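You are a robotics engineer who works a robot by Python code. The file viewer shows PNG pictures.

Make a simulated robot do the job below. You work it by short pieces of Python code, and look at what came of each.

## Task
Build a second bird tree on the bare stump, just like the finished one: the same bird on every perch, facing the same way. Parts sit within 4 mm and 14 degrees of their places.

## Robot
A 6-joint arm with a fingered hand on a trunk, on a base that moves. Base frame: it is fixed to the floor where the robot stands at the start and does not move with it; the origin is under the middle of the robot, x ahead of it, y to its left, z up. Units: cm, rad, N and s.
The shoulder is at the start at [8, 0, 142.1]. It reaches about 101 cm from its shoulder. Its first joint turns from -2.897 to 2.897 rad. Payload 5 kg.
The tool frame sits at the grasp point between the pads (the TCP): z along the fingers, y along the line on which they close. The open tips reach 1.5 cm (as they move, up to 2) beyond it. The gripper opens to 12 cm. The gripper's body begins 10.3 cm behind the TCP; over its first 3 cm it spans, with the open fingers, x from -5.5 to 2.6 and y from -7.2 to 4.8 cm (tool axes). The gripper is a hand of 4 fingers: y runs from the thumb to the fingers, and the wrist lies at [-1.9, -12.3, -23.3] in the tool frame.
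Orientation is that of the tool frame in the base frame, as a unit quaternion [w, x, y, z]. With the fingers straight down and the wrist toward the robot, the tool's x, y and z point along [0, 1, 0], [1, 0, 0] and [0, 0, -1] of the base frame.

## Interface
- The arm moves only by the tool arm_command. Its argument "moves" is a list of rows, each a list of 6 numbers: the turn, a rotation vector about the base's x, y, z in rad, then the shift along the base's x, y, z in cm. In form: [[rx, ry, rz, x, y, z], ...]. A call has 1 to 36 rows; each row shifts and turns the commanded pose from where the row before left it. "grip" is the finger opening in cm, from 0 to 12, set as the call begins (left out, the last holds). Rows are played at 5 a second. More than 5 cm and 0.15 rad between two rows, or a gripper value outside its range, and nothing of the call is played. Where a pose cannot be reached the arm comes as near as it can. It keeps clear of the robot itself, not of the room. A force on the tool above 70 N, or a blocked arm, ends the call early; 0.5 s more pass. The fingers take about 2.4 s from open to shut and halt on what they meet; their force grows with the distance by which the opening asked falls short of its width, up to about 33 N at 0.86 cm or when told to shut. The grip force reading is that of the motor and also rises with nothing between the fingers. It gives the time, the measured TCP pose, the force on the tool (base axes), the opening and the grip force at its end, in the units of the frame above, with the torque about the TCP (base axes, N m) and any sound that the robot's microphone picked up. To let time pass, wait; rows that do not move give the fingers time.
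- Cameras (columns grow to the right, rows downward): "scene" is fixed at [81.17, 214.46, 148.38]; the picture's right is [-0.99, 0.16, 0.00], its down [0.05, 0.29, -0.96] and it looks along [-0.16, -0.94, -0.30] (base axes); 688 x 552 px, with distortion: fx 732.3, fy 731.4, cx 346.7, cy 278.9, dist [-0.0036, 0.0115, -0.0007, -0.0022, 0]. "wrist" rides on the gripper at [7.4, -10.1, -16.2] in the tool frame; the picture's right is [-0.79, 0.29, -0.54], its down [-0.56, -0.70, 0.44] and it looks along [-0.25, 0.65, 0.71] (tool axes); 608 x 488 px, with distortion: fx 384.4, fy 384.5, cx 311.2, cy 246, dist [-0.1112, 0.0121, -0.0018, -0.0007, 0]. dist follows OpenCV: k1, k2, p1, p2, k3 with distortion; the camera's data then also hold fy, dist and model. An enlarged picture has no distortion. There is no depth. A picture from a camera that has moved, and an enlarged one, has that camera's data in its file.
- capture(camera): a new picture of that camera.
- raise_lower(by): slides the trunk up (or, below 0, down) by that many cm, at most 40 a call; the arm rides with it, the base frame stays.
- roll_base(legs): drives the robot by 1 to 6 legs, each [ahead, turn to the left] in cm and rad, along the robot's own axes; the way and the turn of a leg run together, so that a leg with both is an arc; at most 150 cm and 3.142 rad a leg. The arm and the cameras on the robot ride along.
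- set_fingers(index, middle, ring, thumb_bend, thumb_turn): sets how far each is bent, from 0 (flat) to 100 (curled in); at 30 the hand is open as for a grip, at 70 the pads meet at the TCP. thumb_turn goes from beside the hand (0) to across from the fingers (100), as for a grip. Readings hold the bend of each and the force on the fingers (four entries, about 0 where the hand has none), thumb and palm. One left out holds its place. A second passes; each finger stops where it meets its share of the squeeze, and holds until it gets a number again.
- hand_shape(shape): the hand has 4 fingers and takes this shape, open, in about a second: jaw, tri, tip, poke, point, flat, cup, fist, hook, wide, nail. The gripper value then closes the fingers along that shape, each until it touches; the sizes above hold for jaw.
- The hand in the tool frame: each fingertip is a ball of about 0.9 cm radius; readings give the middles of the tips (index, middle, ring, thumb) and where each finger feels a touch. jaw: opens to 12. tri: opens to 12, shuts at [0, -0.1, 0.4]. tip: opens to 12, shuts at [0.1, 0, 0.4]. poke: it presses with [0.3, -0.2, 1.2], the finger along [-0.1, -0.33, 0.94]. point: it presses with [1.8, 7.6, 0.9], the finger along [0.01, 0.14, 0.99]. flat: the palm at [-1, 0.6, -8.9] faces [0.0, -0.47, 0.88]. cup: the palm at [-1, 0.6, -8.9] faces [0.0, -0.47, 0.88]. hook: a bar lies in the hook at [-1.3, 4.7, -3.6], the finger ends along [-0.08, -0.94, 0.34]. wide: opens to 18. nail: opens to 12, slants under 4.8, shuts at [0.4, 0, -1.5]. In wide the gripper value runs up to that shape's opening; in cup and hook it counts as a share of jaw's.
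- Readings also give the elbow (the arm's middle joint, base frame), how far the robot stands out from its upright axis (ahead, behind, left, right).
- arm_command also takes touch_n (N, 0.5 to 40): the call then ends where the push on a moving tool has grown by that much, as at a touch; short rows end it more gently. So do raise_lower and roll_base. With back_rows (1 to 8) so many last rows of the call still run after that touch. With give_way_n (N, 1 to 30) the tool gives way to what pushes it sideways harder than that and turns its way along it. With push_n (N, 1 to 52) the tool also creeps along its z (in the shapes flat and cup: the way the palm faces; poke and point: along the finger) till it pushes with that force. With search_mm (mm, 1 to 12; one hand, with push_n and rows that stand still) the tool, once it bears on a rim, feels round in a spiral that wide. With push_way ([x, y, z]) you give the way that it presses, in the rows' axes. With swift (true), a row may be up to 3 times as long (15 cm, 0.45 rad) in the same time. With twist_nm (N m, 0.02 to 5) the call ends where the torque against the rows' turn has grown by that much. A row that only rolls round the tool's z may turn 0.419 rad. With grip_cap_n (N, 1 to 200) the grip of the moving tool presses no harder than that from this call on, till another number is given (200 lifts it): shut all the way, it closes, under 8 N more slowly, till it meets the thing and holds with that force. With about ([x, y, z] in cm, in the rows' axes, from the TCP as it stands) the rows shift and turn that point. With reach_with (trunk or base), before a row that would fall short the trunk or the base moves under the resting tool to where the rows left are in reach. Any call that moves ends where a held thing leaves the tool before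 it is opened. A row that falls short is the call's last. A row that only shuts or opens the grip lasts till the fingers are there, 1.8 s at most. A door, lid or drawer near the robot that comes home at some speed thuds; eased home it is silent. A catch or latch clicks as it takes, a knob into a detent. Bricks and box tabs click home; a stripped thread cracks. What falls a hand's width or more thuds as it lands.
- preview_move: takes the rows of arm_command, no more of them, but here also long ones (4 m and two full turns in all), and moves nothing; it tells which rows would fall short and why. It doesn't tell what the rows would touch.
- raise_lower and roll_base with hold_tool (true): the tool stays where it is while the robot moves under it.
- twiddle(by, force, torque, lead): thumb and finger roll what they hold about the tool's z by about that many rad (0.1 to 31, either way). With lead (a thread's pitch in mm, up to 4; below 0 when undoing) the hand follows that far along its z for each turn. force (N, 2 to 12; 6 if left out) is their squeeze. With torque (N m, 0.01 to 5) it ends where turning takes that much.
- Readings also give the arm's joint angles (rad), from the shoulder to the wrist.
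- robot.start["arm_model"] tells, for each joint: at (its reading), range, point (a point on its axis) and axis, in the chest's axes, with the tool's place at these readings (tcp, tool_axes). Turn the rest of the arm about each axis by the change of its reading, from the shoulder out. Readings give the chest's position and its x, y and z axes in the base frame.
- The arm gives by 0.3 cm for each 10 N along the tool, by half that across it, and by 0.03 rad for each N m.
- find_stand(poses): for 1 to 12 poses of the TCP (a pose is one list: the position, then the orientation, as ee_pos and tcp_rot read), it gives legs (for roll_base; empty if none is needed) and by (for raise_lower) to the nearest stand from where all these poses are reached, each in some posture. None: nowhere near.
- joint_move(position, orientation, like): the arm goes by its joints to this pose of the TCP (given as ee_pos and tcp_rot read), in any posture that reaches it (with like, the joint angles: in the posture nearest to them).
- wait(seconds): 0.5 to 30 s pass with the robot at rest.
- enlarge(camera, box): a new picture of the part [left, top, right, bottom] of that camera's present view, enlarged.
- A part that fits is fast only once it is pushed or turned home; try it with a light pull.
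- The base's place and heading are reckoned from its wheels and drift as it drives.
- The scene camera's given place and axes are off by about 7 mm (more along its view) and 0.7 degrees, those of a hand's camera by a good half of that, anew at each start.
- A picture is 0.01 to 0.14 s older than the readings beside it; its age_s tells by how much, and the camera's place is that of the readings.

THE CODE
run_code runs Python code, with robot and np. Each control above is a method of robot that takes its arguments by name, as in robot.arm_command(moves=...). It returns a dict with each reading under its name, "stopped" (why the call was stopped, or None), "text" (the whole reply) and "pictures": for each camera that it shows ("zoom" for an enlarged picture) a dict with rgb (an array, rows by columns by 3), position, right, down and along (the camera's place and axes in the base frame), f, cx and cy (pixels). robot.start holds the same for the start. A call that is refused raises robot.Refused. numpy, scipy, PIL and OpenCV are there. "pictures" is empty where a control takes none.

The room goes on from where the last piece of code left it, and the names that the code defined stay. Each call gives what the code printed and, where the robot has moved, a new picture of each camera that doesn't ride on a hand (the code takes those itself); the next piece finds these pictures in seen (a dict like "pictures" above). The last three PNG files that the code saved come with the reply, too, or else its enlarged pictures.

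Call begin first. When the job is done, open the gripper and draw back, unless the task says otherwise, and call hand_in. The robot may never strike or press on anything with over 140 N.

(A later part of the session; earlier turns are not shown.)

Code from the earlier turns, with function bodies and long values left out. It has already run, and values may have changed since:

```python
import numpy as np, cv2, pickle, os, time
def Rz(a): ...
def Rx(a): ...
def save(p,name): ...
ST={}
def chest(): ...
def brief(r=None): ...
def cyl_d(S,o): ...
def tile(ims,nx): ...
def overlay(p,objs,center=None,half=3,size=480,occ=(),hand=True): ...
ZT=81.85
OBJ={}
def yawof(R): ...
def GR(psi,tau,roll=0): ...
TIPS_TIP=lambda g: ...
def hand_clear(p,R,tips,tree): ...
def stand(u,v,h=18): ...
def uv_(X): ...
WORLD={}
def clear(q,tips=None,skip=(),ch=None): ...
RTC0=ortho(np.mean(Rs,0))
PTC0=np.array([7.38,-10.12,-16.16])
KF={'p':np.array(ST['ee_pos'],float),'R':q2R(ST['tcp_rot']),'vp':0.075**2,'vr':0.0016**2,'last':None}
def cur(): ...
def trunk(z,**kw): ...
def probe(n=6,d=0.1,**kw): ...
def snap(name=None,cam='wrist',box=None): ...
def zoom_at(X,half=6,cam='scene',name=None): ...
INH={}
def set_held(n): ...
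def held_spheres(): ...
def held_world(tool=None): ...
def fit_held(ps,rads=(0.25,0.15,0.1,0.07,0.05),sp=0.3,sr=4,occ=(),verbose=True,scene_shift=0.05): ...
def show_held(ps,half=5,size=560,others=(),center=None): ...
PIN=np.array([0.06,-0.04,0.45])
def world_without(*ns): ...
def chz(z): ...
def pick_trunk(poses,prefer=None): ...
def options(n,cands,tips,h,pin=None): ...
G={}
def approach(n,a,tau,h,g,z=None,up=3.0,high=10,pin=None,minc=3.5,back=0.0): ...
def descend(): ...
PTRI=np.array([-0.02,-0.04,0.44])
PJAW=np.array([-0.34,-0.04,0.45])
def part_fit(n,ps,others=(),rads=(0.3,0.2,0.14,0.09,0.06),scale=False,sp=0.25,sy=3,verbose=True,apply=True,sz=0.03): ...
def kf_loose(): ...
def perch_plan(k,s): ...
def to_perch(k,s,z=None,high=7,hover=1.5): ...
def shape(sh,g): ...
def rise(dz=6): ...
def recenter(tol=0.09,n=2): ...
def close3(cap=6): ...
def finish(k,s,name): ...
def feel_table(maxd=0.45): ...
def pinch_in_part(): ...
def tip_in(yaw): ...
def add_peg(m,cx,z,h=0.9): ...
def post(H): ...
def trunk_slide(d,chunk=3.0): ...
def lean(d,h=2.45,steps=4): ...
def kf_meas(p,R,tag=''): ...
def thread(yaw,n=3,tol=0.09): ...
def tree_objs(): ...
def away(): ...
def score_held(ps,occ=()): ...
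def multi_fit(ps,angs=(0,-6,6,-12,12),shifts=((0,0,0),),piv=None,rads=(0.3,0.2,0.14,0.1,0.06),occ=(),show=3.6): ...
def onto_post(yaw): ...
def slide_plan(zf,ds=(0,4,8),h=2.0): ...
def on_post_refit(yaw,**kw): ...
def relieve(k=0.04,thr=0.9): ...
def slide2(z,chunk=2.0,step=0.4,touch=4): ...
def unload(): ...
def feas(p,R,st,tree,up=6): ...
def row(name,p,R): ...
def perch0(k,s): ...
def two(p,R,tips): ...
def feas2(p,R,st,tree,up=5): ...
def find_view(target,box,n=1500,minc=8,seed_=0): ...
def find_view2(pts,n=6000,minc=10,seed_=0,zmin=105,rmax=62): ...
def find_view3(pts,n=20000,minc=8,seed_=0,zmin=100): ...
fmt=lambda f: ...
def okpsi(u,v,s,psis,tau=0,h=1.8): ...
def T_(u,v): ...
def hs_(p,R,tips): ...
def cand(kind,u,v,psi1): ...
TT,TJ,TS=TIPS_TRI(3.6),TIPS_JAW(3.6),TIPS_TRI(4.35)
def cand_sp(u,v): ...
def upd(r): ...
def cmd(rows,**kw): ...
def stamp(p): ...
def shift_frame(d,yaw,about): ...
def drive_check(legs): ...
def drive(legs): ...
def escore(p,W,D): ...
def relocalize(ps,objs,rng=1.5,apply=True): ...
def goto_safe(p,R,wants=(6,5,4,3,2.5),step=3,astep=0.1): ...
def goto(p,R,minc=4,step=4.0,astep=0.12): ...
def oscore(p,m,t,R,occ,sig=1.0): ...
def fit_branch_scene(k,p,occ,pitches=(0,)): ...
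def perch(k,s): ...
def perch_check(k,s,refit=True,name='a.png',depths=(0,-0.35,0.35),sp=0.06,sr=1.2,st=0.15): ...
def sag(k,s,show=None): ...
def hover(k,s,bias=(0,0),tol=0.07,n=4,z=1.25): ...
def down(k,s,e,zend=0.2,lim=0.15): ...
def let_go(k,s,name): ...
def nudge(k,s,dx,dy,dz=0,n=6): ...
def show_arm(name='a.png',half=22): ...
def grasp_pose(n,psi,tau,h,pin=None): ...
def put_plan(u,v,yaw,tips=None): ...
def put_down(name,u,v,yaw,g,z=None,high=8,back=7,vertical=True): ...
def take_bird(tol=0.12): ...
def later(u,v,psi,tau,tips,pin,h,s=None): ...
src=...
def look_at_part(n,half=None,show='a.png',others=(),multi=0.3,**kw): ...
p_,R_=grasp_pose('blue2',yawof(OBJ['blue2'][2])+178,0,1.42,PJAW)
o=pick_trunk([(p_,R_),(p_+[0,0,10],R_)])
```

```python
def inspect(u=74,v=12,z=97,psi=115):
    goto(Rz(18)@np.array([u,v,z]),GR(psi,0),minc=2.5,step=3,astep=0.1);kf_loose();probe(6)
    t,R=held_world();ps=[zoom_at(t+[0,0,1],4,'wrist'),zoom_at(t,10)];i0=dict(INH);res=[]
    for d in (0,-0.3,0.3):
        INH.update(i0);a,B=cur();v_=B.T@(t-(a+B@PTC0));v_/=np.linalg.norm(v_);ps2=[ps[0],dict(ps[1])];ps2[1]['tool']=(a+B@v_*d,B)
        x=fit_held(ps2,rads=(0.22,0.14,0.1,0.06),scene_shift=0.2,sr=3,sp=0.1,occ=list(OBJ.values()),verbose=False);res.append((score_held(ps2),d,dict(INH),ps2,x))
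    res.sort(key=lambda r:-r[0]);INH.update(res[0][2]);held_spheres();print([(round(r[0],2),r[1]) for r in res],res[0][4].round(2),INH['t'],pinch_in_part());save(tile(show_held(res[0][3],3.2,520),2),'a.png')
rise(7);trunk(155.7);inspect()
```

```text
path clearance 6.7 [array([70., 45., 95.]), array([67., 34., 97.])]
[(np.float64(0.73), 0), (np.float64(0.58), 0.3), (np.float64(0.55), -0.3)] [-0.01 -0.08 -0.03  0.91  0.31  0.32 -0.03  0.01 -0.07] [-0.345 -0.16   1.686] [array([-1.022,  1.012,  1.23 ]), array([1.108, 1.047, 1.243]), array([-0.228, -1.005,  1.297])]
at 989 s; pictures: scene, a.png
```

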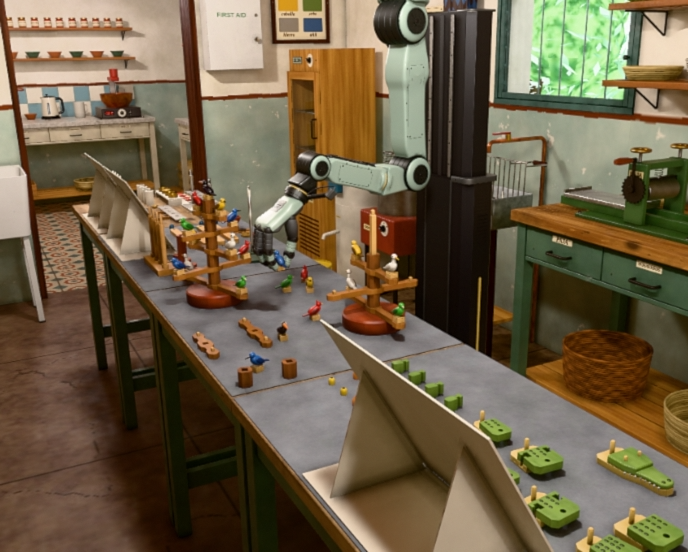

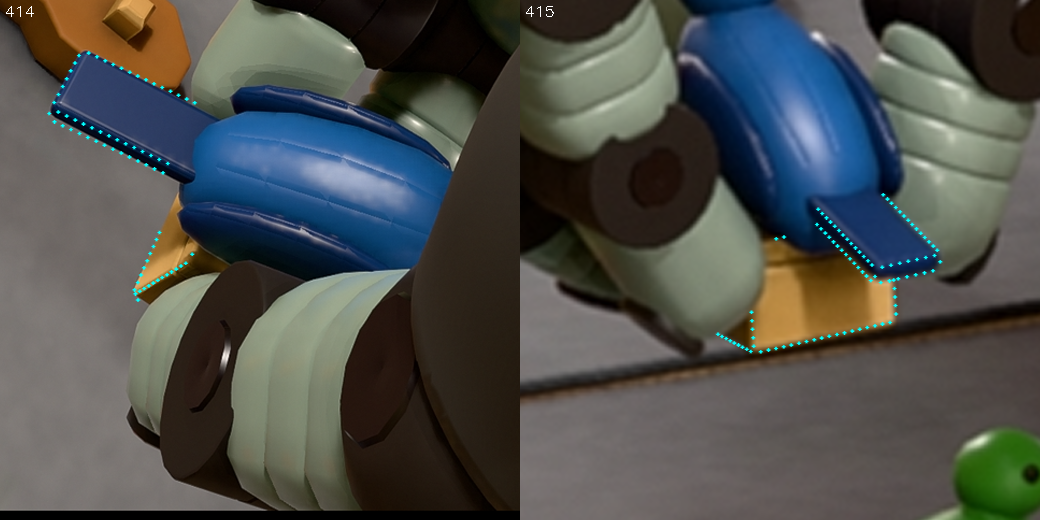

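```python
o=perch_plan(2,-1);to_perch(2,-1,155.7);ps=perch_check(2,-1)
```

```text
psi -161 hand [(0.38, 'L2'), (1.49, 'L2'), (3.71, 'L2'), (7.35, 'post')]
trunk (155.7, 9.2, 0.3)
path clearance 8.2 [array([ 60.,  47., 103.]), array([ 54.,  47., 101.])]
branch pitch -0.17 dyaw -0.40 shift [ 0.022 -0.014  0.012] score 0.67
scores [np.float64(0.67), np.float64(0.56), np.float64(0.66)] [0.59, 0.81, 0.59, 0.7] in-hand [-0.04  0.03  0.05 -0.85 -0.24  0.3 ] tool [-0.062  0.043  0.097] 
 offset in perch axes [-0.018  0.242  1.448] dyaw -0.5 tilt [ 0.2 -0.9]
at 996 s; pictures: scene, a.png
```

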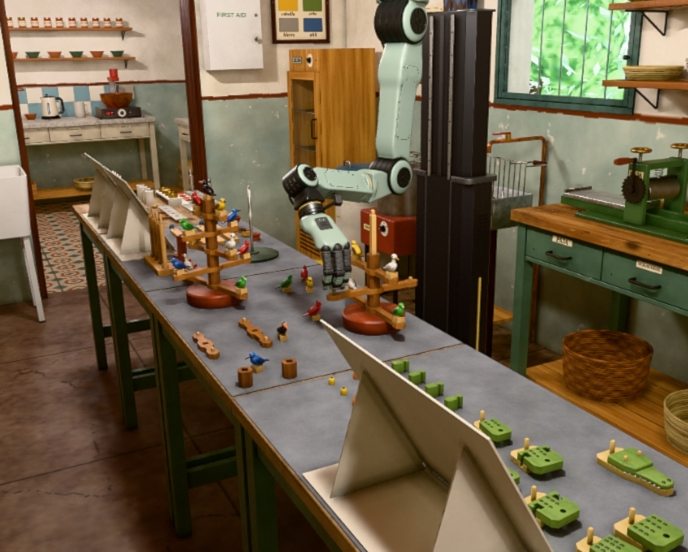

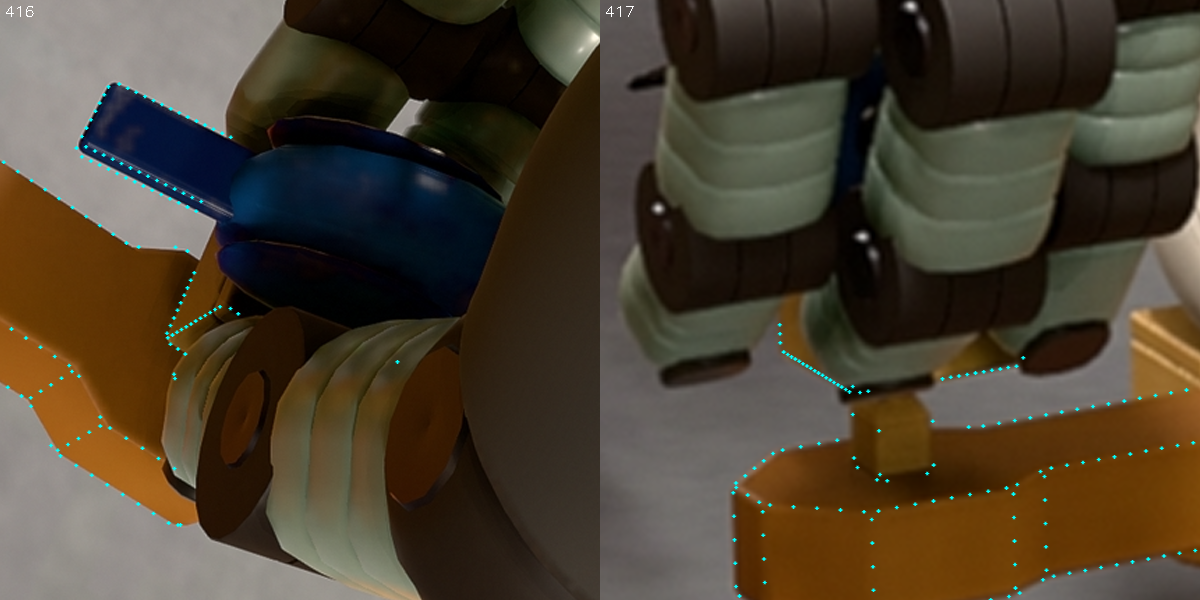

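```python
e=hover(2,-1,(0.03,0));print(e)
if np.linalg.norm(e[:2])<0.12: print(down(2,-1,e))
```

```text
scores [np.float64(0.7)] [0.61, 0.83, 0.62, 0.72] in-hand [-0.02  0.02  0.05 -0.5  -0.33  0.49] tool [-0.034 -0.027 -0.004] 
 offset in perch axes [0.009 0.014 1.194] dyaw -0.6 tilt [-0.  -0.6]
[-0.021  0.014 -0.056]
z 0.88 F perch [-0.   0.1  0.2] sag (0.01, -0.15, 0.65) [2.9, 2.9, 5.6]
z 0.71 F perch [ 0.1 -0.2 -0.2] sag (0.0, -0.06, 0.64) [2.8, 2.4, 5.2]
z 0.54 F perch [ 0.  -0.1 -0.2] sag (0.0, -0.05, 0.65) [3.0, 2.2, 5.2]
z 0.37 F perch [-0.1 -0.1 -0.2] sag (-0.0, -0.02, 0.65) [3.2, 2.1, 5.3]
z 0.20 F perch [ 0.8 -0.1  0.2] sag (0.0, 0.02, 0.64) [3.1, 1.9, 5.1]
True
at 1004 s; pictures: scene, b.png, a.png
```

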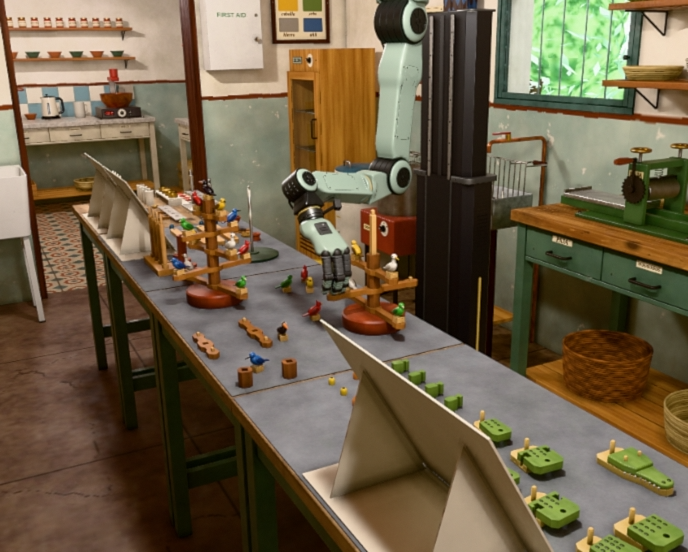

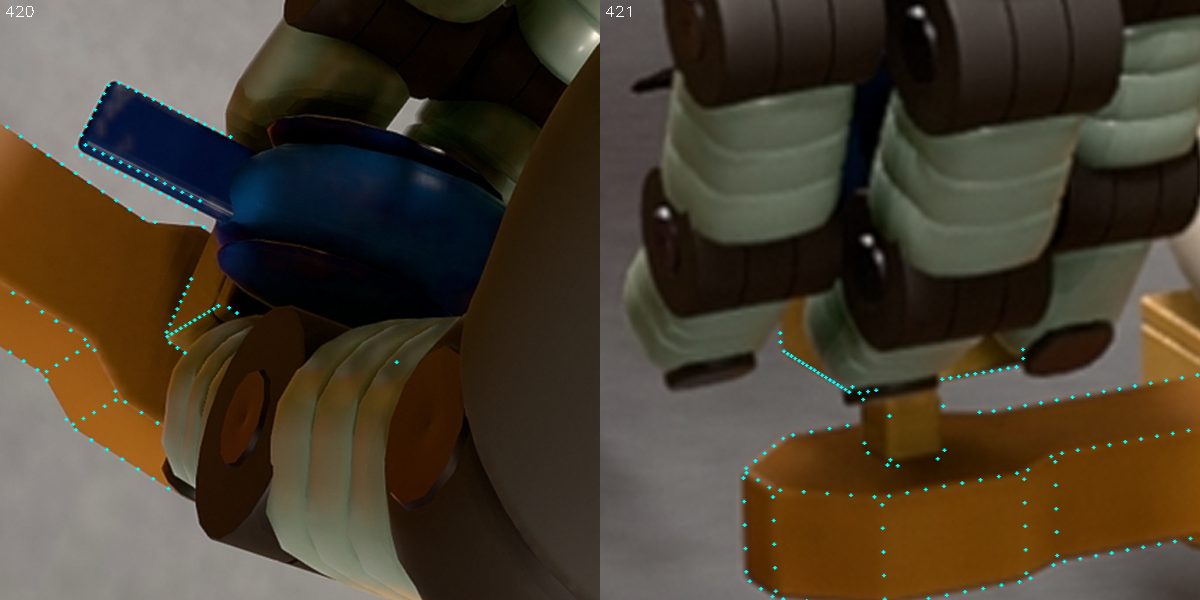

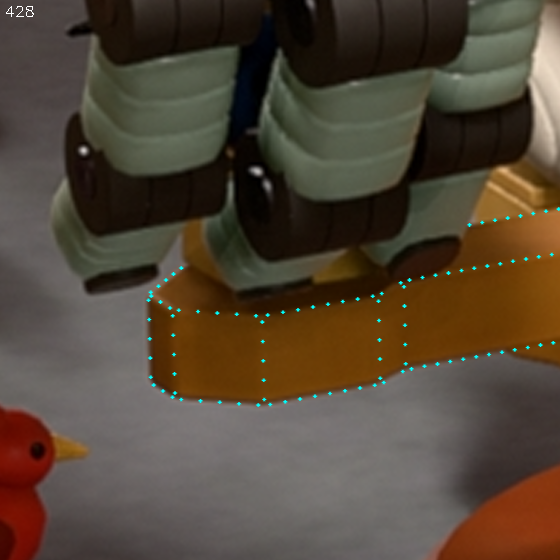

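```python
nudge(2,-1,0.03,0,-0.1);let_go(2,-1,'b2-')
```

```text
z 0.10 F perch [-0.1  0.  -0.3] sag (0.0, -0.24, 0.61)
hand jaw 3.51 [58.0, 58.0, 58.0, 59.0, 100.0] [[0.73, 2.74, 0.57], [-1.45, 2.68, 0.55], [-3.48, 2.72, 0.09], [-0.03, -2.73, 0.48]]
t 1010.4 pos [54.306, 46.533, 101.43] F [0.5, -0.5, -1.2] T [0.02, 0.02, 0.01] open 3.51 gf 0.3 ff [0.0, 0.0, 0.0, 0.1, 0.1, 0.0] stop None
branch pitch -0.18 dyaw -0.05 shift [ 0.02  -0.014  0.013] score 0.68
b2- scores [0.78] [0.77, 0.79] moved [ 0.004 -0.     0.056] 0.8 tool [-0.099  0.07   0.072]
seated at [ 0.003 -0.001  0.056] dyaw 0.8
at 1010 s; pictures: scene, a.png
```

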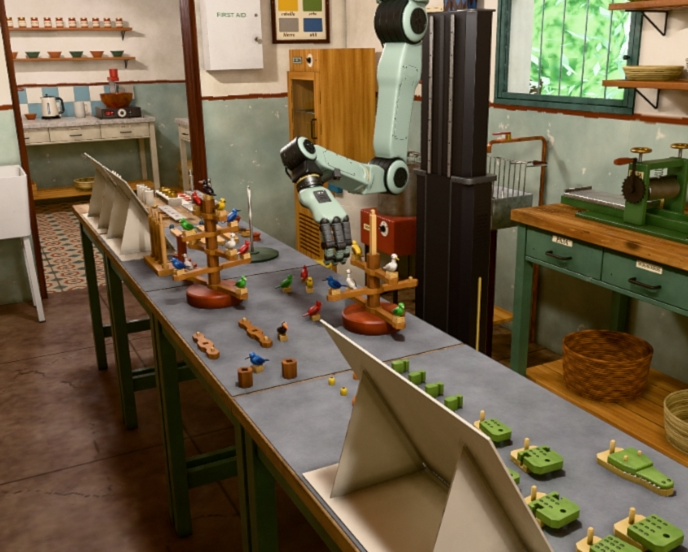

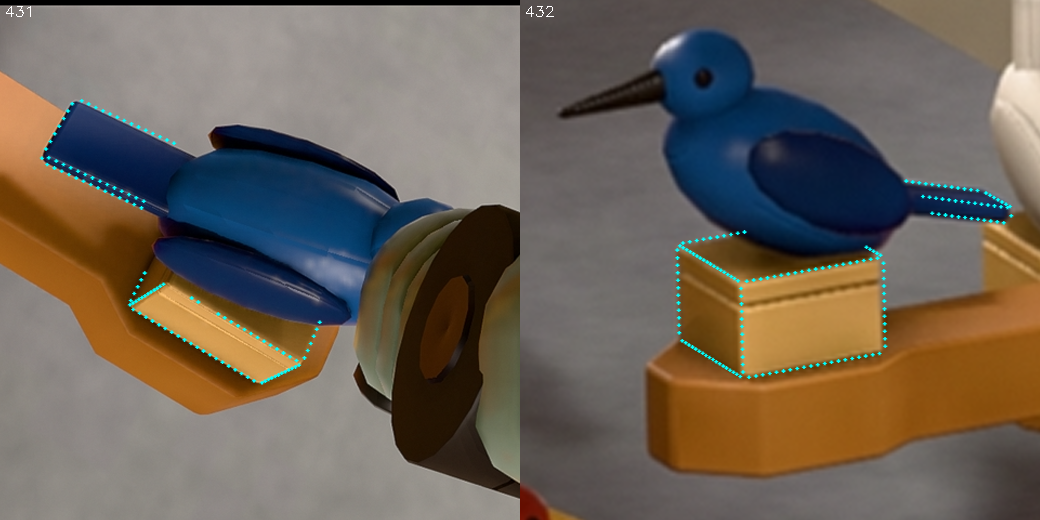

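```python
world_without('blue1');tr2=WORLD['tree'];stn=(np.r_[chest()[0][:2],0],chest()[1]);out=[]
world_without('blue1','red1');tr3=WORLD['tree']
for u in range(60,76,2):
    for v in range(-2,14,2):
        for psi in (185,195,205):
            R1=GR(psi,0);p1=T_(u,v)+[0,0,1.4]-R1@PJAW;R2=GR(psi-180,0);p2=T_(u,v)+[0,0,1.4]-R2@PTRI
            c1=hand_clear(p1,R1,TJ,tr2)[0];c2=hand_clear(p2,R2,TT,tr3)[0]
            if min(c1,c2)<1.3: continue
            f1=feas2(p1,R1,stn,tr2,up=7)
            if not f1 or f1[1]<3: continue
            for s in [(10,-16),(12,-12)]:
                f2=feas2(p2,R2,stand(*s),tr3,up=7)
                if f2 and f2[1]>3: out.append((round(min(f1[1],f2[1]),1),u,v,psi,s,round(min(c1,c2),1),f1[3],f2[3]))
for o in sorted(out,reverse=True)[:14]: print(o)
world_without();options('blue1',[(180,0),(174,0)],TJ,1.42,PJAW)
```

```text
(5.7, 68, 6, 185, (12, -12), 4.7, 0.35, 0.08)
(5.6, 66, 4, 185, (12, -12), 3.8, 0.31, 0.08)
(5.4, 66, 6, 185, (12, -12), 4.8, 0.3, 0.09)
(5.0, 70, 8, 195, (10, -16), 3.1, 0.3, 0.06)
(4.9, 70, 8, 195, (12, -12), 3.1, 0.3, 0.08)
(4.9, 66, 2, 185, (12, -12), 2.6, 0.28, 0.08)
(4.9, 66, 2, 185, (10, -16), 2.6, 0.28, 0.08)
(4.7, 68, 8, 195, (12, -12), 2.9, 0.29, 0.12)
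(4.5, 66, 6, 195, (10, -16), 4.8, 0.25, 0.07)
(4.4, 68, 6, 195, (12, -12), 4.8, 0.26, 0.17)
(4.4, 68, 6, 195, (10, -16), 4.8, 0.26, 0.09)
(4.3, 68, 4, 185, (12, -12), 4.7, 0.32, 0.07)
(4.3, 66, 0, 185, (12, -12), 2.3, 0.24, 0.08)
(4.3, 66, 0, 185, (10, -16), 2.3, 0.24, 0.07)
blue1 a 180 psi 221 tau 0 hand (0.68, 'sp1') [-3.6  3.9 -1.2] trunk (130, 8.6, np.float64(0.16))
blue1 a 174 psi 215 tau 0 hand (0.25, 'sp1') [-3.6  4.2 -1.7] trunk (133, 8.8, np.float64(0.2))
at 1010 s; pictures: none, as the robot has not moved
```

```python
rise(3)
p_,R_=grasp_pose('blue1',yawof(OBJ['blue1'][2])+181,0,1.42,PJAW);o=pick_trunk([(p_,R_),(p_+[0,0,10],R_)]);print(o)
ps=approach('blue1',181,0,1.42,3.6,z=o[0],up=5.0,high=10,pin=PJAW)
z=zoom_at(OBJ['sp1'][1]+[0,0,2],8);save(overlay(z,[OBJ['sp1'],OBJ['sp2'],OBJ['blue1']],center=OBJ['sp1'][1]+[-3,0,3],half=8,size=640,occ=list(OBJ.values())),'b.png')
```

```text
(127, 6.4, 0.18)
path clearance 6.9 [array([ 75.,  66., 122.])]
way down (2.783718603609191, 'parts')
blue1 scores [0.74] [0.74, 0.74] moved [ 0.026  0.139 -0.015] -0.7 tool [0.132 0.059 0.019]
at 1023 s; pictures: scene, a.png, b.png
```

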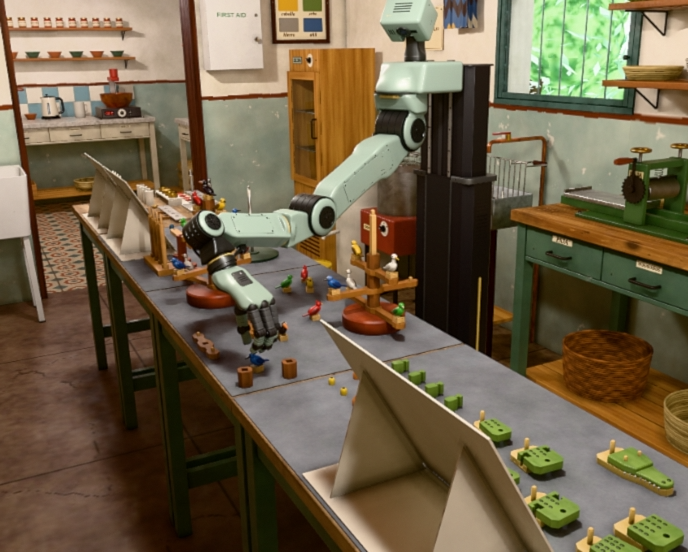

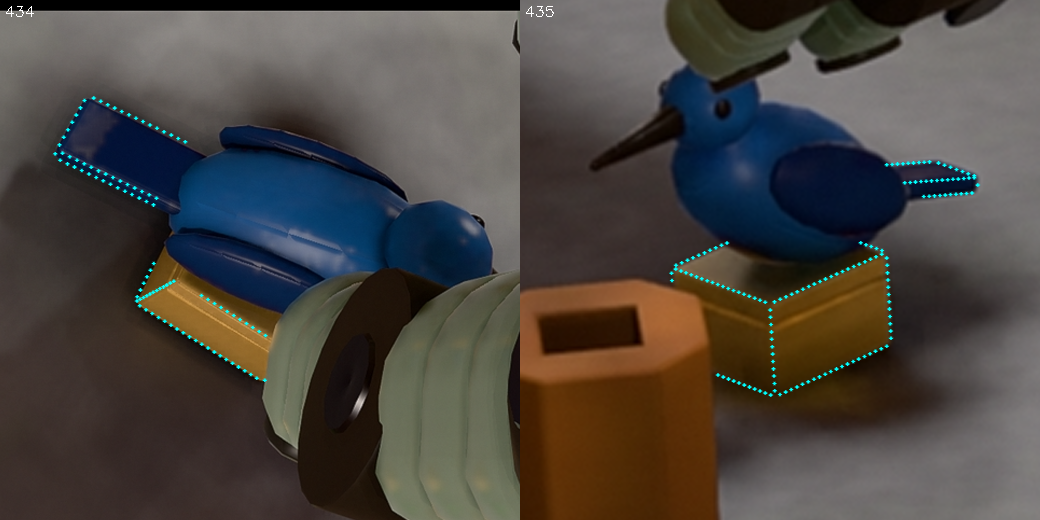

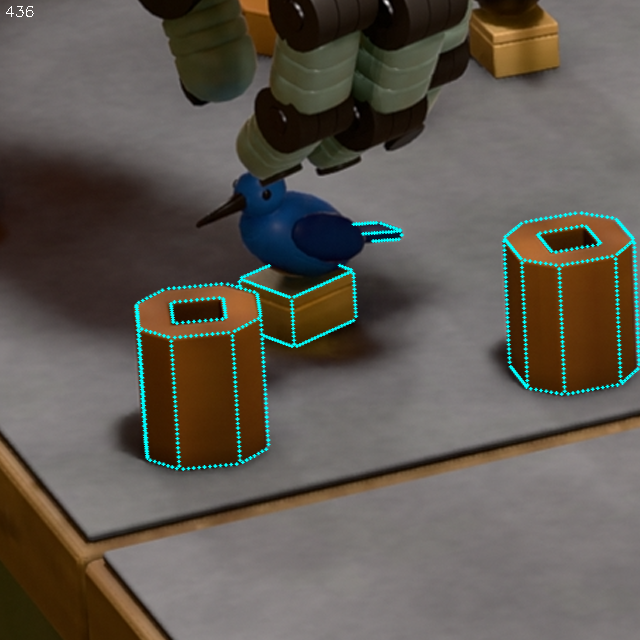

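```python
take_bird()
```

```text
hand clearance (0.69, 'sp1', array([-3.5,  3.5, -0.7]))
t 1026.4 pos [74.539, 65.813, 83.73] F [-0.0, 0.3, 0.2] T [0.01, 0.01, 0.0] open 3.51 gf 0.0 ff [0.0, 0.1, 0.0, 0.0, 0.0, 0.1] stop None
blue1 scores [0.71, 0.52, 0.71, 0.54, 0.55, 0.6, 0.55, 0.54, 0.71] [0.64, 0.77] moved [-0.012  0.006  0.001] 0.1 tool [-0.053 -0.021 -0.086]
grasp error (tool axes) [0.063 0.013 0.094] z -0.09
[0.0, 0.1, 0.0, 0.0, 0.0, 0.1]
t 1030.5 pos [74.539, 65.803, 83.73] F [-0.3, -0.2, -0.5] T [-0.01, -0.01, -0.01] open 1.52 gf 6.0 ff [3.8, 1.7, 0.0, 0.0, 5.5, 0.1] stop None
[[0.75, 1.51, 0.44], [-1.52, 1.63, 0.46], [-3.5, 1.13, 0.01], [0.03, -1.78, 0.45]] [[0.84, 0.93, 0.56], [-1.34, 1.02, 0.41], None, [-0.04, -1.13, 0.43]]
y from touch -0.08 model -0.05
t 1031.8 pos [74.689, 65.803, 85.04] F [-0.1, -0.3, -1.1] T [0.02, 0.02, -0.02] open 1.52 gf 6.2 ff [3.8, 1.7, 0.0, 0.0, 5.5, 0.0] stop None
[[0.75, 1.51, 0.44], [-1.52, 1.63, 0.46], [-3.5, 1.13, 0.01], [0.03, -1.78, 0.45]] [[0.79, 0.93, 0.42], [-1.35, 0.93, 0.41], None, [0.03, -1.08, 0.34]]
   fit [(439, 61, 62, 0.53), (440, 8, 9, 0.46)]
held: change [-0.045 -0.006 -0.049  4.907 -1.707  0.561] scene shift [-0.01  -0.009  0.02 ] | in tool [-0.477 -0.162  1.723] | world [75.208 66.047 83.406] yaw 39.41 tilt [-4.519  2.597]
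[array([-1.252,  0.942,  1.428]), array([0.886, 1.   , 1.376]), array([-0.44 , -1.046,  1.313])]
at 1032 s; pictures: scene, b.png, a.png
```

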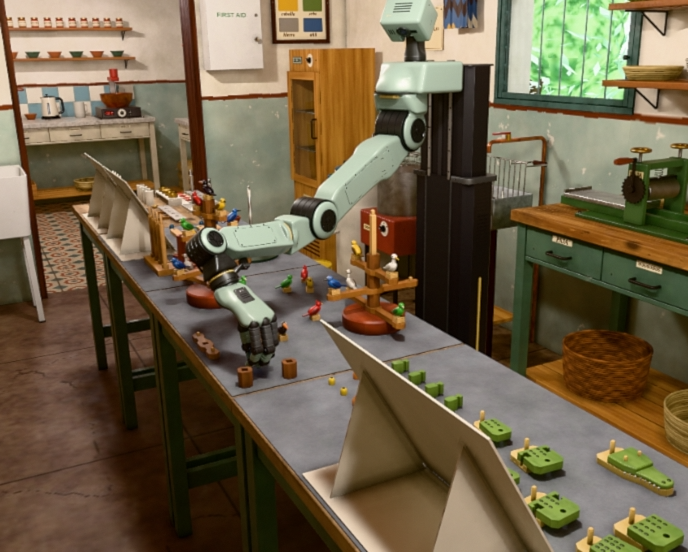

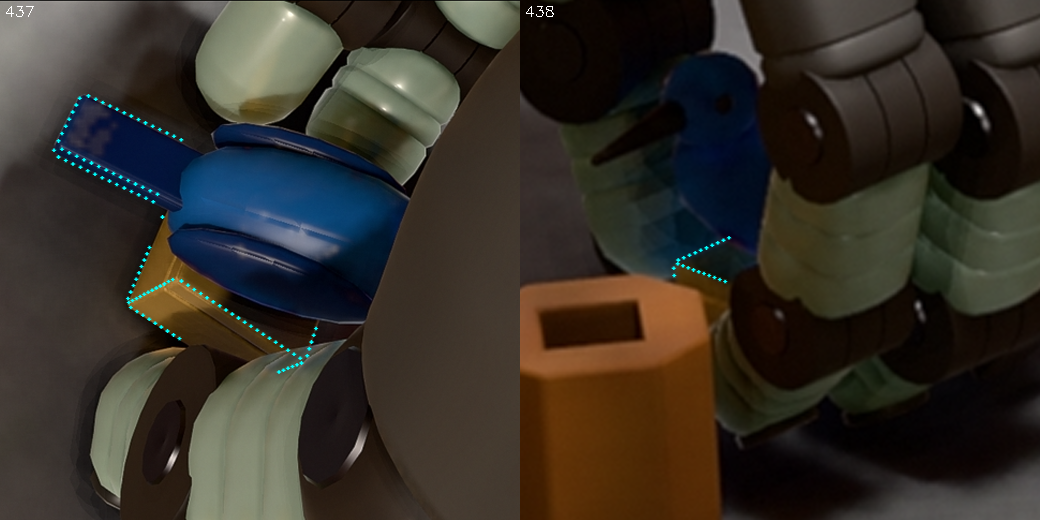

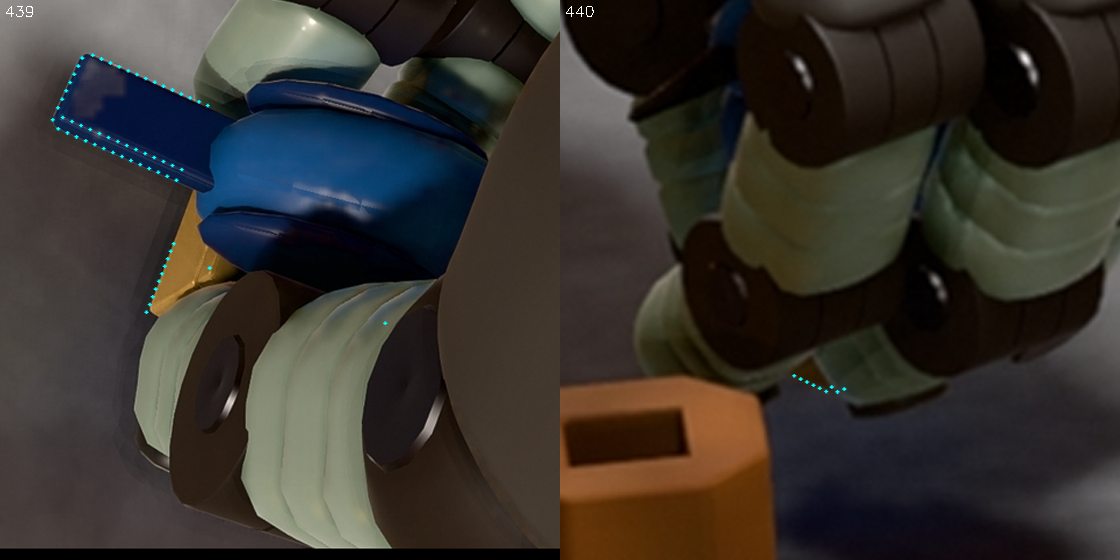

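```python
rise(3.5);q=ST['joint angles'];print([round(clear(q,ch=chz(z))[0],1) for z in (127,130,135,145,155)]);trunk(155.7)
INH['R']=Rx(-3)@INH['R'];inspect();o=put_plan(68,6,13,TJ)
```

```text
[2.9, 5.5, 9.9, 15.5, 19.6]
path clearance 8.9 [array([67., 34., 97.])]
[(np.float64(0.7), -0.3), (np.float64(0.66), 0), (np.float64(0.52), 0.3)] [ 0.02 -0.03 -0.01  2.42  0.73  0.27  0.13  0.   -0.08] [-0.446 -0.237  1.71 ] [array([-1.219,  1.027,  1.273]), array([0.944, 1.044, 1.395]), array([-0.336, -0.924,  1.291])]
psi 195 hand [(3.26, 'FIN'), (3.5, 'FIN'), (4.18, 'FIN'), (6.51, 'FIN')] part 8.6
trunk (155.7, 2.9, 0.22)
at 1044 s; pictures: scene, a.png
```

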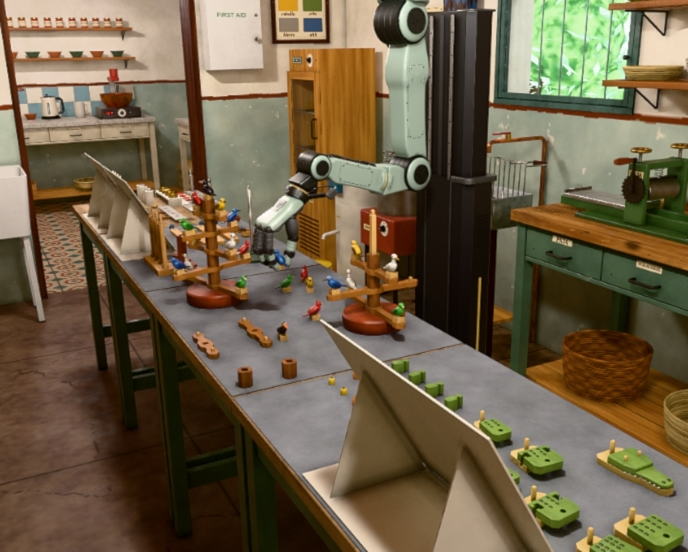

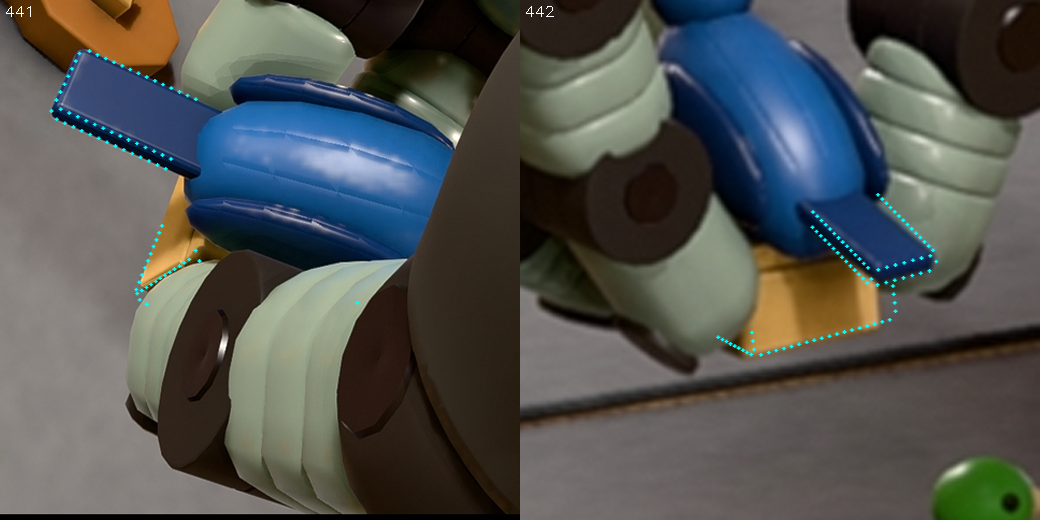

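```python
INH['R']=Rx(-1.5)@INH['R'];o=put_plan(67.5,6,9,TJ);print(later(67.5,6,9,0,TT,PTRI,1.4,(12,-12)))
put_down('blue1',67.5,6,9,3.6,o[0],high=7.5,back=6.5)
```

```text
psi 191 hand [(4.61, 'FIN'), (4.89, 'FIN'), (5.55, 'FIN'), (7.73, 'FIN')] part 8.6
trunk (155.7, 4.2, 0.26)
((4.87, 'red1'), (155.7, 6.0, (56.0, 18.0, 101.0), 0.09))
path clearance 6.6 [array([62., 27., 91.])]
held [ 0.067 -0.038  1.465] [-0.4  2.6] scene [-0.087  0.002  0.04 ]
down at [-0.044  0.015  0.036] [-0.04, 0.12, 1.41] [4.2, 1.8, 0.0, 0.0, 8.1, 0.1]
hand jaw 3.66 [58.0, 58.0, 58.0, 58.0, 100.0] [[0.89, 2.76, 0.51], [-1.42, 2.7, 0.46], [-3.52, 2.84, -0.12], [0.05, -2.88, 0.49]]
t 1063.9 pos [61.835, 26.581, 90.84] F [-0.1, -0.5, -1.0] T [-0.0, 0.02, 0.02] open 3.58 gf 0.0 ff [0.1, 0.1, 0.0, 0.0, 0.0, 0.0] stop None
blue1 scores [0.84] [0.81, 0.87] moved [-0.165  0.21  -0.01 ] 3.8 tool [-0.019 -0.005  0.009]
blue1 [67.37   6.279 81.858] 12.69229944503079
at 1064 s; pictures: scene, a.png
```

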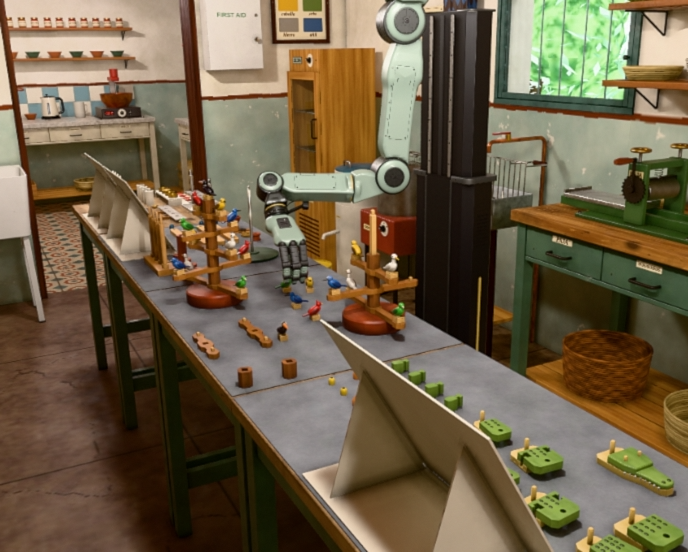

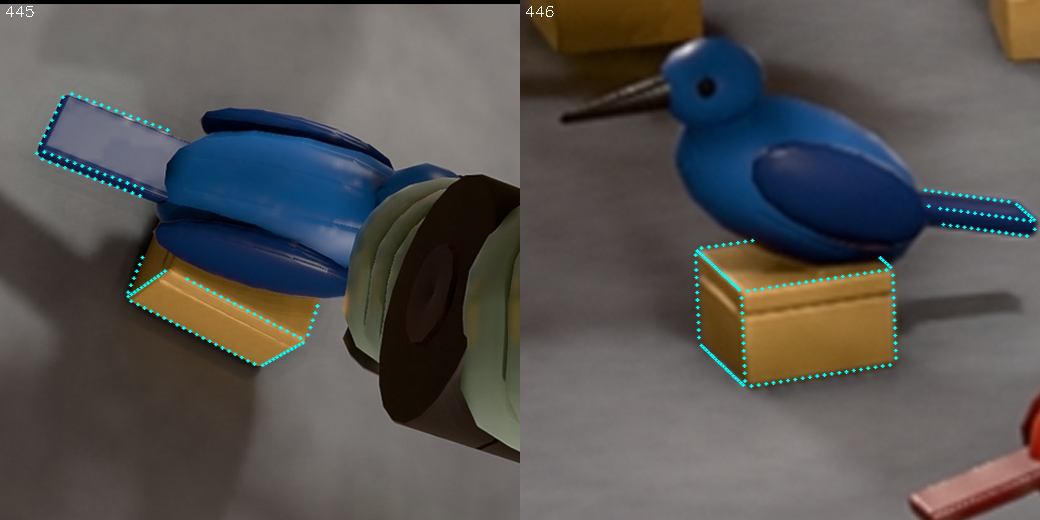

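```python
S3=(10,-14);stn=(np.r_[chest()[0][:2],0],chest()[1])
world_without('sp1','sp2');trA=WORLD['tree'];world_without('sp1','sp2','red1','L4','blue1','green1');trB=WORLD['tree'];world_without()
HS=[]
for n,a,tau,pin,tips,h in [('red1',-4,0,PTRI,TT,1.4),('L4',0,27,PIN,TIPS_TIP(4),1.4),('blue1',-4,0,PTRI,TT,1.4),('green1',180,0,PJAW,TJ,1.4),('L5',0,22,PIN,TIPS_TIP(4),1.4),('toucan',0,0,PTRI,TT,1.4)]:
    p_,R_=grasp_pose(n,yawof(OBJ[n][2])+a,tau,h,pin);HS.append(hs_(p_,R_,tips))
HS=np.vstack(HS)
for u in range(72,94,3):
    L=[]
    for v in range(6,42,3):
        X=T_(u,v)
        if cyl_d(HS,(X[0],X[1],1.7,0,ZT+3.6)).min()<1.2 or trA.query(X+[0,0,1.5])[0]<3.5: continue
        o=[]
        for st_,tau,tree in ((stn,20,trA),(stand(*S3),32,trB)):
            ok=[]
            for psi in (62,85,107,130,152,175):
                R=GR(psi,tau);p_=X+[0,0,2.4]-R@PTRI
                if hand_clear(p_,R,TS,tree)[0]<1.0: continue
                f=feas2(p_,R,st_,tree,up=7)
                if f and f[1]>3.8 and f[3]>0.1: ok.append(psi)
            o.append(ok)
            if not ok: break
        if all(o): L.append((v,o))
    print(u,L)
for n in ('sp2','sp1'): options(n,[(a,t) for a in (135,180) for t in (0,15,28)],TS,2.4,PTRI)
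```

```text
72 [(12, [[107, 130], [85, 107, 130]]), (30, [[152, 175], [175]]), (33, [[175], [175]]), (36, [[175], [152, 175]])]
75 [(9, [[85], [85]]), (12, [[85, 107, 130], [85]]), (15, [[107, 130], [85, 107, 130]]), (36, [[152, 175], [152, 175]])]
78 [(36, [[152, 175], [152]])]
81 [(33, [[130], [130]]), (36, [[152, 175], [152]])]
84 [(36, [[130, 152, 175], [130]])]
87 [(33, [[107, 130, 152, 175], [130]])]
90 [(24, [[62, 85, 130, 152, 175], [85, 107]]), (27, [[152, 175], [107]]), (30, [[85, 107, 130, 152, 175], [107, 130]]), (33, [[107, 130, 152, 175], [107, 130]]), (36, [[107, 130, 152, 175], [130]])]
93 [(9, [[62], [62]]), (12, [[62], [62]])]
sp2 a 135 psi 147 tau 0 hand (3.33, 'sp1') [-3.4  3.4 -3.5] trunk (154, 2.6, np.float64(0.32))
sp2 a 135 psi 147 tau 15 hand (2.27, 'sp1') [-3.4  3.4 -3.5] trunk (151, 4.9, np.float64(0.39))
sp2 a 135 psi 147 tau 28 hand (1.58, 'sp1') [-3.4  3.4 -3.5] trunk (148, 6.9, np.float64(0.34))
sp2 a 180 psi 192 tau 0 hand (4.67, 'sp1') [-3.4  0.2 -3.6] trunk (145, 5.4, np.float64(0.36))
sp2 a 180 psi 192 tau 15 hand (3.37, 'sp1') [-3.4  0.2 -3.6] trunk (133, 5.7, np.float64(0.37))
sp2 a 180 psi 192 tau 28 hand (2.42, 'sp1') [-3.4 -0.  -4.1] trunk (121, 3.4, np.float64(0.2))
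sp1 a 135 psi 136 tau 0 hand (3.81, 'sp2') [ 0.1 -4.3 -1.7] trunk (142, 3.0, np.float64(0.37))
sp1 a 135 psi 136 tau 15 hand (4.22, 'sp2') [ 0.1 -4.3 -1.7] trunk (142, 5.8, np.float64(0.33))
sp1 a 135 psi 136 tau 28 hand (4.56, 'sp2') [ 0.1 -4.  -1.2] trunk (139, 5.6, np.float64(0.35))
sp1 a 180 psi 181 tau 0 hand (6.87, 'sp2') [ 0.1 -4.  -1.2] trunk (133, 6.5, np.float64(0.29))
sp1 a 180 psi 181 tau 15 hand (6.98, 'sp2') [ 0.  -3.1  0.4] trunk (115, 2.3, np.float64(0.18))
sp1 a 180 psi 181 tau 28 hand (6.99, 'sp2') [ 0.  -3.1  0.4] trunk None
at 1064 s; pictures: none, as the robot has not moved
```

```python
for n,spots in (('sp2',[(74.5,13.5,107),(75,15,112),(73,13,107)]),('sp1',[(90,30,120),(90,27,110),(90,24,100)])):
    for tau in (0,10):
        options(n,[(180,tau)],TS,2.4,PTRI)
        for u,v,psi in spots:
            R=GR(psi,tau);p_=T_(u,v)+[0,0,2.4]-R@PTRI;R2=GR(psi,30);p2=T_(u,v)+[0,0,2.4]-R2@PTRI
            print('   ',(u,v,psi),'put %.1f'%hand_clear(p_,R,TS,trA)[0],feas2(p_,R,stn,trA,up=7),'later %.1f'%hand_clear(p2,R2,TS,trB)[0],feas2(p2,R2,stand(*S3),trB,up=7))
```

```text
sp2 a 180 psi 192 tau 0 hand (4.67, 'sp1') [-3.4  0.2 -3.6] trunk (145, 5.4, np.float64(0.36))
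    (74.5, 13.5, 107) put 2.1 (155.7, 4.5, (55.0, 16.0, 101.0), 0.72) later 2.1 (136, 9.3, 'table', 0.72)
    (75, 15, 112) put 1.4 (155.7, 4.4, (55.0, 16.0, 101.0), 0.73) later 2.5 (133, 7.1, 'table', 0.64)
    (73, 13, 107) put 2.2 (155.7, 4.4, (55.0, 16.0, 101.0), 0.68) later 2.9 (136, 8.8, 'table', 0.7)
sp2 a 180 psi 192 tau 10 hand (3.78, 'sp1') [-3.4  0.2 -3.6] trunk (139, 5.8, np.float64(0.29))
    (74.5, 13.5, 107) put 2.1 (155.7, 6.5, (55.0, 16.0, 101.0), 0.71) later 2.1 (136, 9.3, 'table', 0.72)
    (75, 15, 112) put 1.4 (155.7, 6.3, (55.0, 16.0, 101.0), 0.74) later 2.5 (133, 7.1, 'table', 0.64)
    (73, 13, 107) put 2.3 (155.7, 6.5, (55.0, 16.0, 101.0), 0.68) later 2.9 (136, 8.8, 'table', 0.7)
sp1 a 180 psi 181 tau 0 hand (6.87, 'sp2') [ 0.1 -4.  -1.2] trunk (133, 6.5, np.float64(0.29))
    (90, 30, 120) put 1.2 (155.7, 6.6, (56.0, 27.0, 110.0), 0.57) later 2.0 (127, 7.0, (56.0, 16.0, 101.0), 0.36)
    (90, 27, 110) put 0.6 (155.7, 6.7, (56.0, 18.0, 101.0), 0.62) later 1.9 (133, 7.3, (56.0, 16.0, 101.0), 0.41)
    (90, 24, 100) put 1.0 (155.7, 6.4, (56.0, 18.0, 101.0), 0.65) later 1.8 (136, 7.1, (56.0, 16.0, 101.0), 0.49)
sp1 a 180 psi 181 tau 10 hand (6.98, 'sp2') [ 0.  -3.1  0.4] trunk (124, 6.3, np.float64(0.2))
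    (90, 30, 120) put 1.2 (155.7, 7.3, (56.0, 18.0, 101.0), 0.58) later 2.0 (127, 7.0, (56.0, 16.0, 101.0), 0.36)
    (90, 27, 110) put 0.6 (155.7, 6.5, (56.0, 18.0, 101.0), 0.66) later 1.9 (133, 7.3, (56.0, 16.0, 101.0), 0.41)
    (90, 24, 100) put 1.0 (155.7, 6.1, (55.0, 16.0, 101.0), 0.72) later 1.8 (136, 7.1, (56.0, 16.0, 101.0), 0.49)
at 1064 s; pictures: none, as the robot has not moved
```

```python
goto(Rz(18)@np.array([74,16,100]),GR(175,0),minc=2.5);shape('tri',4.2)
ps=approach('sp2',180,8,2.3,4.2,z=142,up=3.5,high=9,pin=PTRI)
```

```text
path clearance 99.0 [array([ 65.,  38., 100.])]
hand tri 4.32 [56.0, 56.0, 95.0, 55.0, 100.0] [[1.08, 3.01, 0.39], [-1.12, 3.04, 0.53], [-3.35, -0.83, -6.61], [0.07, -3.03, 0.25]]
path clearance 8.8 [array([ 68.,  70., 107.])]
way down (4.680485700086072, 'table')
sp2 scores [0.53, 0.53, 0.54, 0.34, 0.53, 0.53, 0.53, 0.53, 0.54] [0.61, 0.46] moved [ 0.039 -0.012 -0.02 ] -0.6 tool [0.047 0.1   0.016]
at 1081 s; pictures: scene, a.png
```

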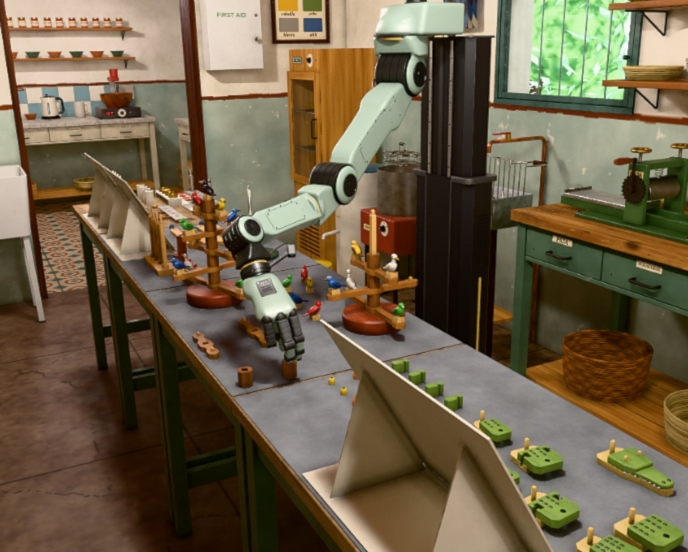

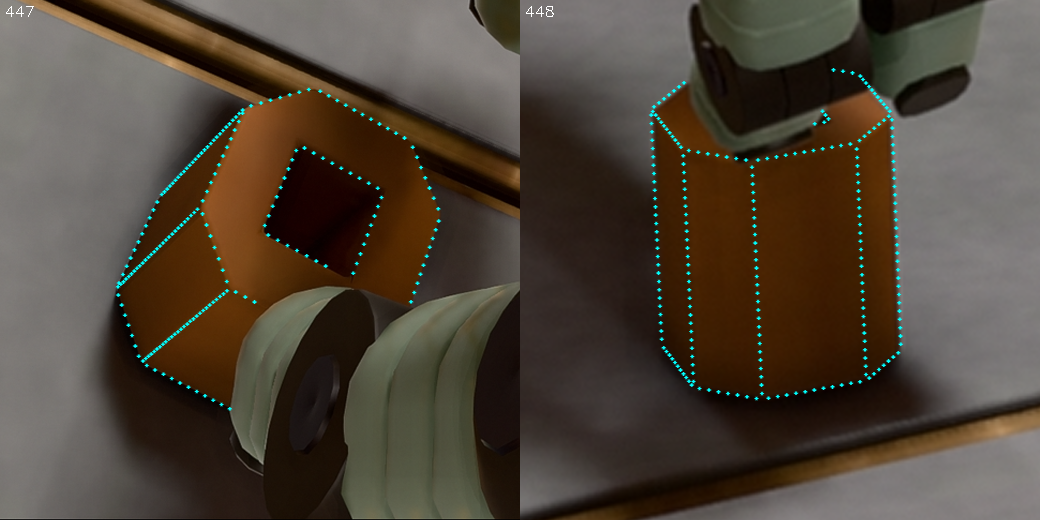

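```python
def take_spacer(dz=2):
    r=descend()
    if r['stopped']: print('stopped on the way down');return False
    recenter(0.1);close3(6);n=G['n'];set_held(n);del OBJ[n];world_without()
    cmd([[0,0,0,0,0,0.3]]*4+[[0,0,0,0,0,(dz-1.2)/4]]*4+[[0]*6]*3);brief();t,R=held_world();ps=[zoom_at(t+[0,0,1],4.5,'wrist'),zoom_at(t,12)]
    multi_fit(ps,angs=(0,6,-6),occ=list(OBJ.values()));return True
take_spacer()
```

```text
hand clearance (3.86, 'sp1', array([-3.4,  0.2, -3.6]))
t 1083.4 pos [68.338, 70.267, 84.57] F [1.4, 0.1, 0.2] T [0.03, -0.02, 0.02] open 4.33 gf 0.2 ff [0.0, 0.0, 0.1, 0.1, 0.0, 0.1] stop None
sp2 scores [0.52, 0.51, 0.51, 0.51, 0.51, 0.34, 0.52, 0.51, 0.29] [0.56, 0.48] moved [-0.014  0.003  0.005] 0.4 tool [-0.009 -0.024 -0.073]
grasp error (tool axes) [-0.009 -0.03   0.081] z -0.08
t 1087.5 pos [68.318, 70.117, 84.51] F [-0.4, -0.3, 0.4] T [-0.02, -0.0, -0.04] open 2.62 gf 6.3 ff [2.4, 2.4, 0.0, 0.1, 4.5, 0.1] stop None
[[1.09, 2.13, 0.39], [-1.21, 1.94, 0.4], [-3.31, -0.5, -7.77], [-0.04, -2.39, 0.45]] [[0.93, 1.44, 0.34], [-0.76, 1.33, 0.41], None, [0.18, -1.54, 0.4]]
t 1089.8 pos [68.338, 70.207, 86.37] F [0.6, 0.0, 0.1] T [-0.02, 0.02, -0.04] open 2.59 gf 5.9 ff [2.2, 2.4, 0.0, 0.0, 3.9, 0.1] stop None
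[(np.float64(0.53), 6, (0, 0, 0)), (np.float64(0.53), 0, (0, 0, 0)), (np.float64(0.43), -6, (0, 0, 0))]
world [67.999 70.212 83.857] yaw 24.3 tilt [0.737 2.359] eff tau 6.8 [array([-0.421,  1.433,  2.378]), array([1.198, 0.999, 2.145]), array([-0.207, -1.576,  2.337])]
at 1090 s; pictures: scene, b.png, a.png
```

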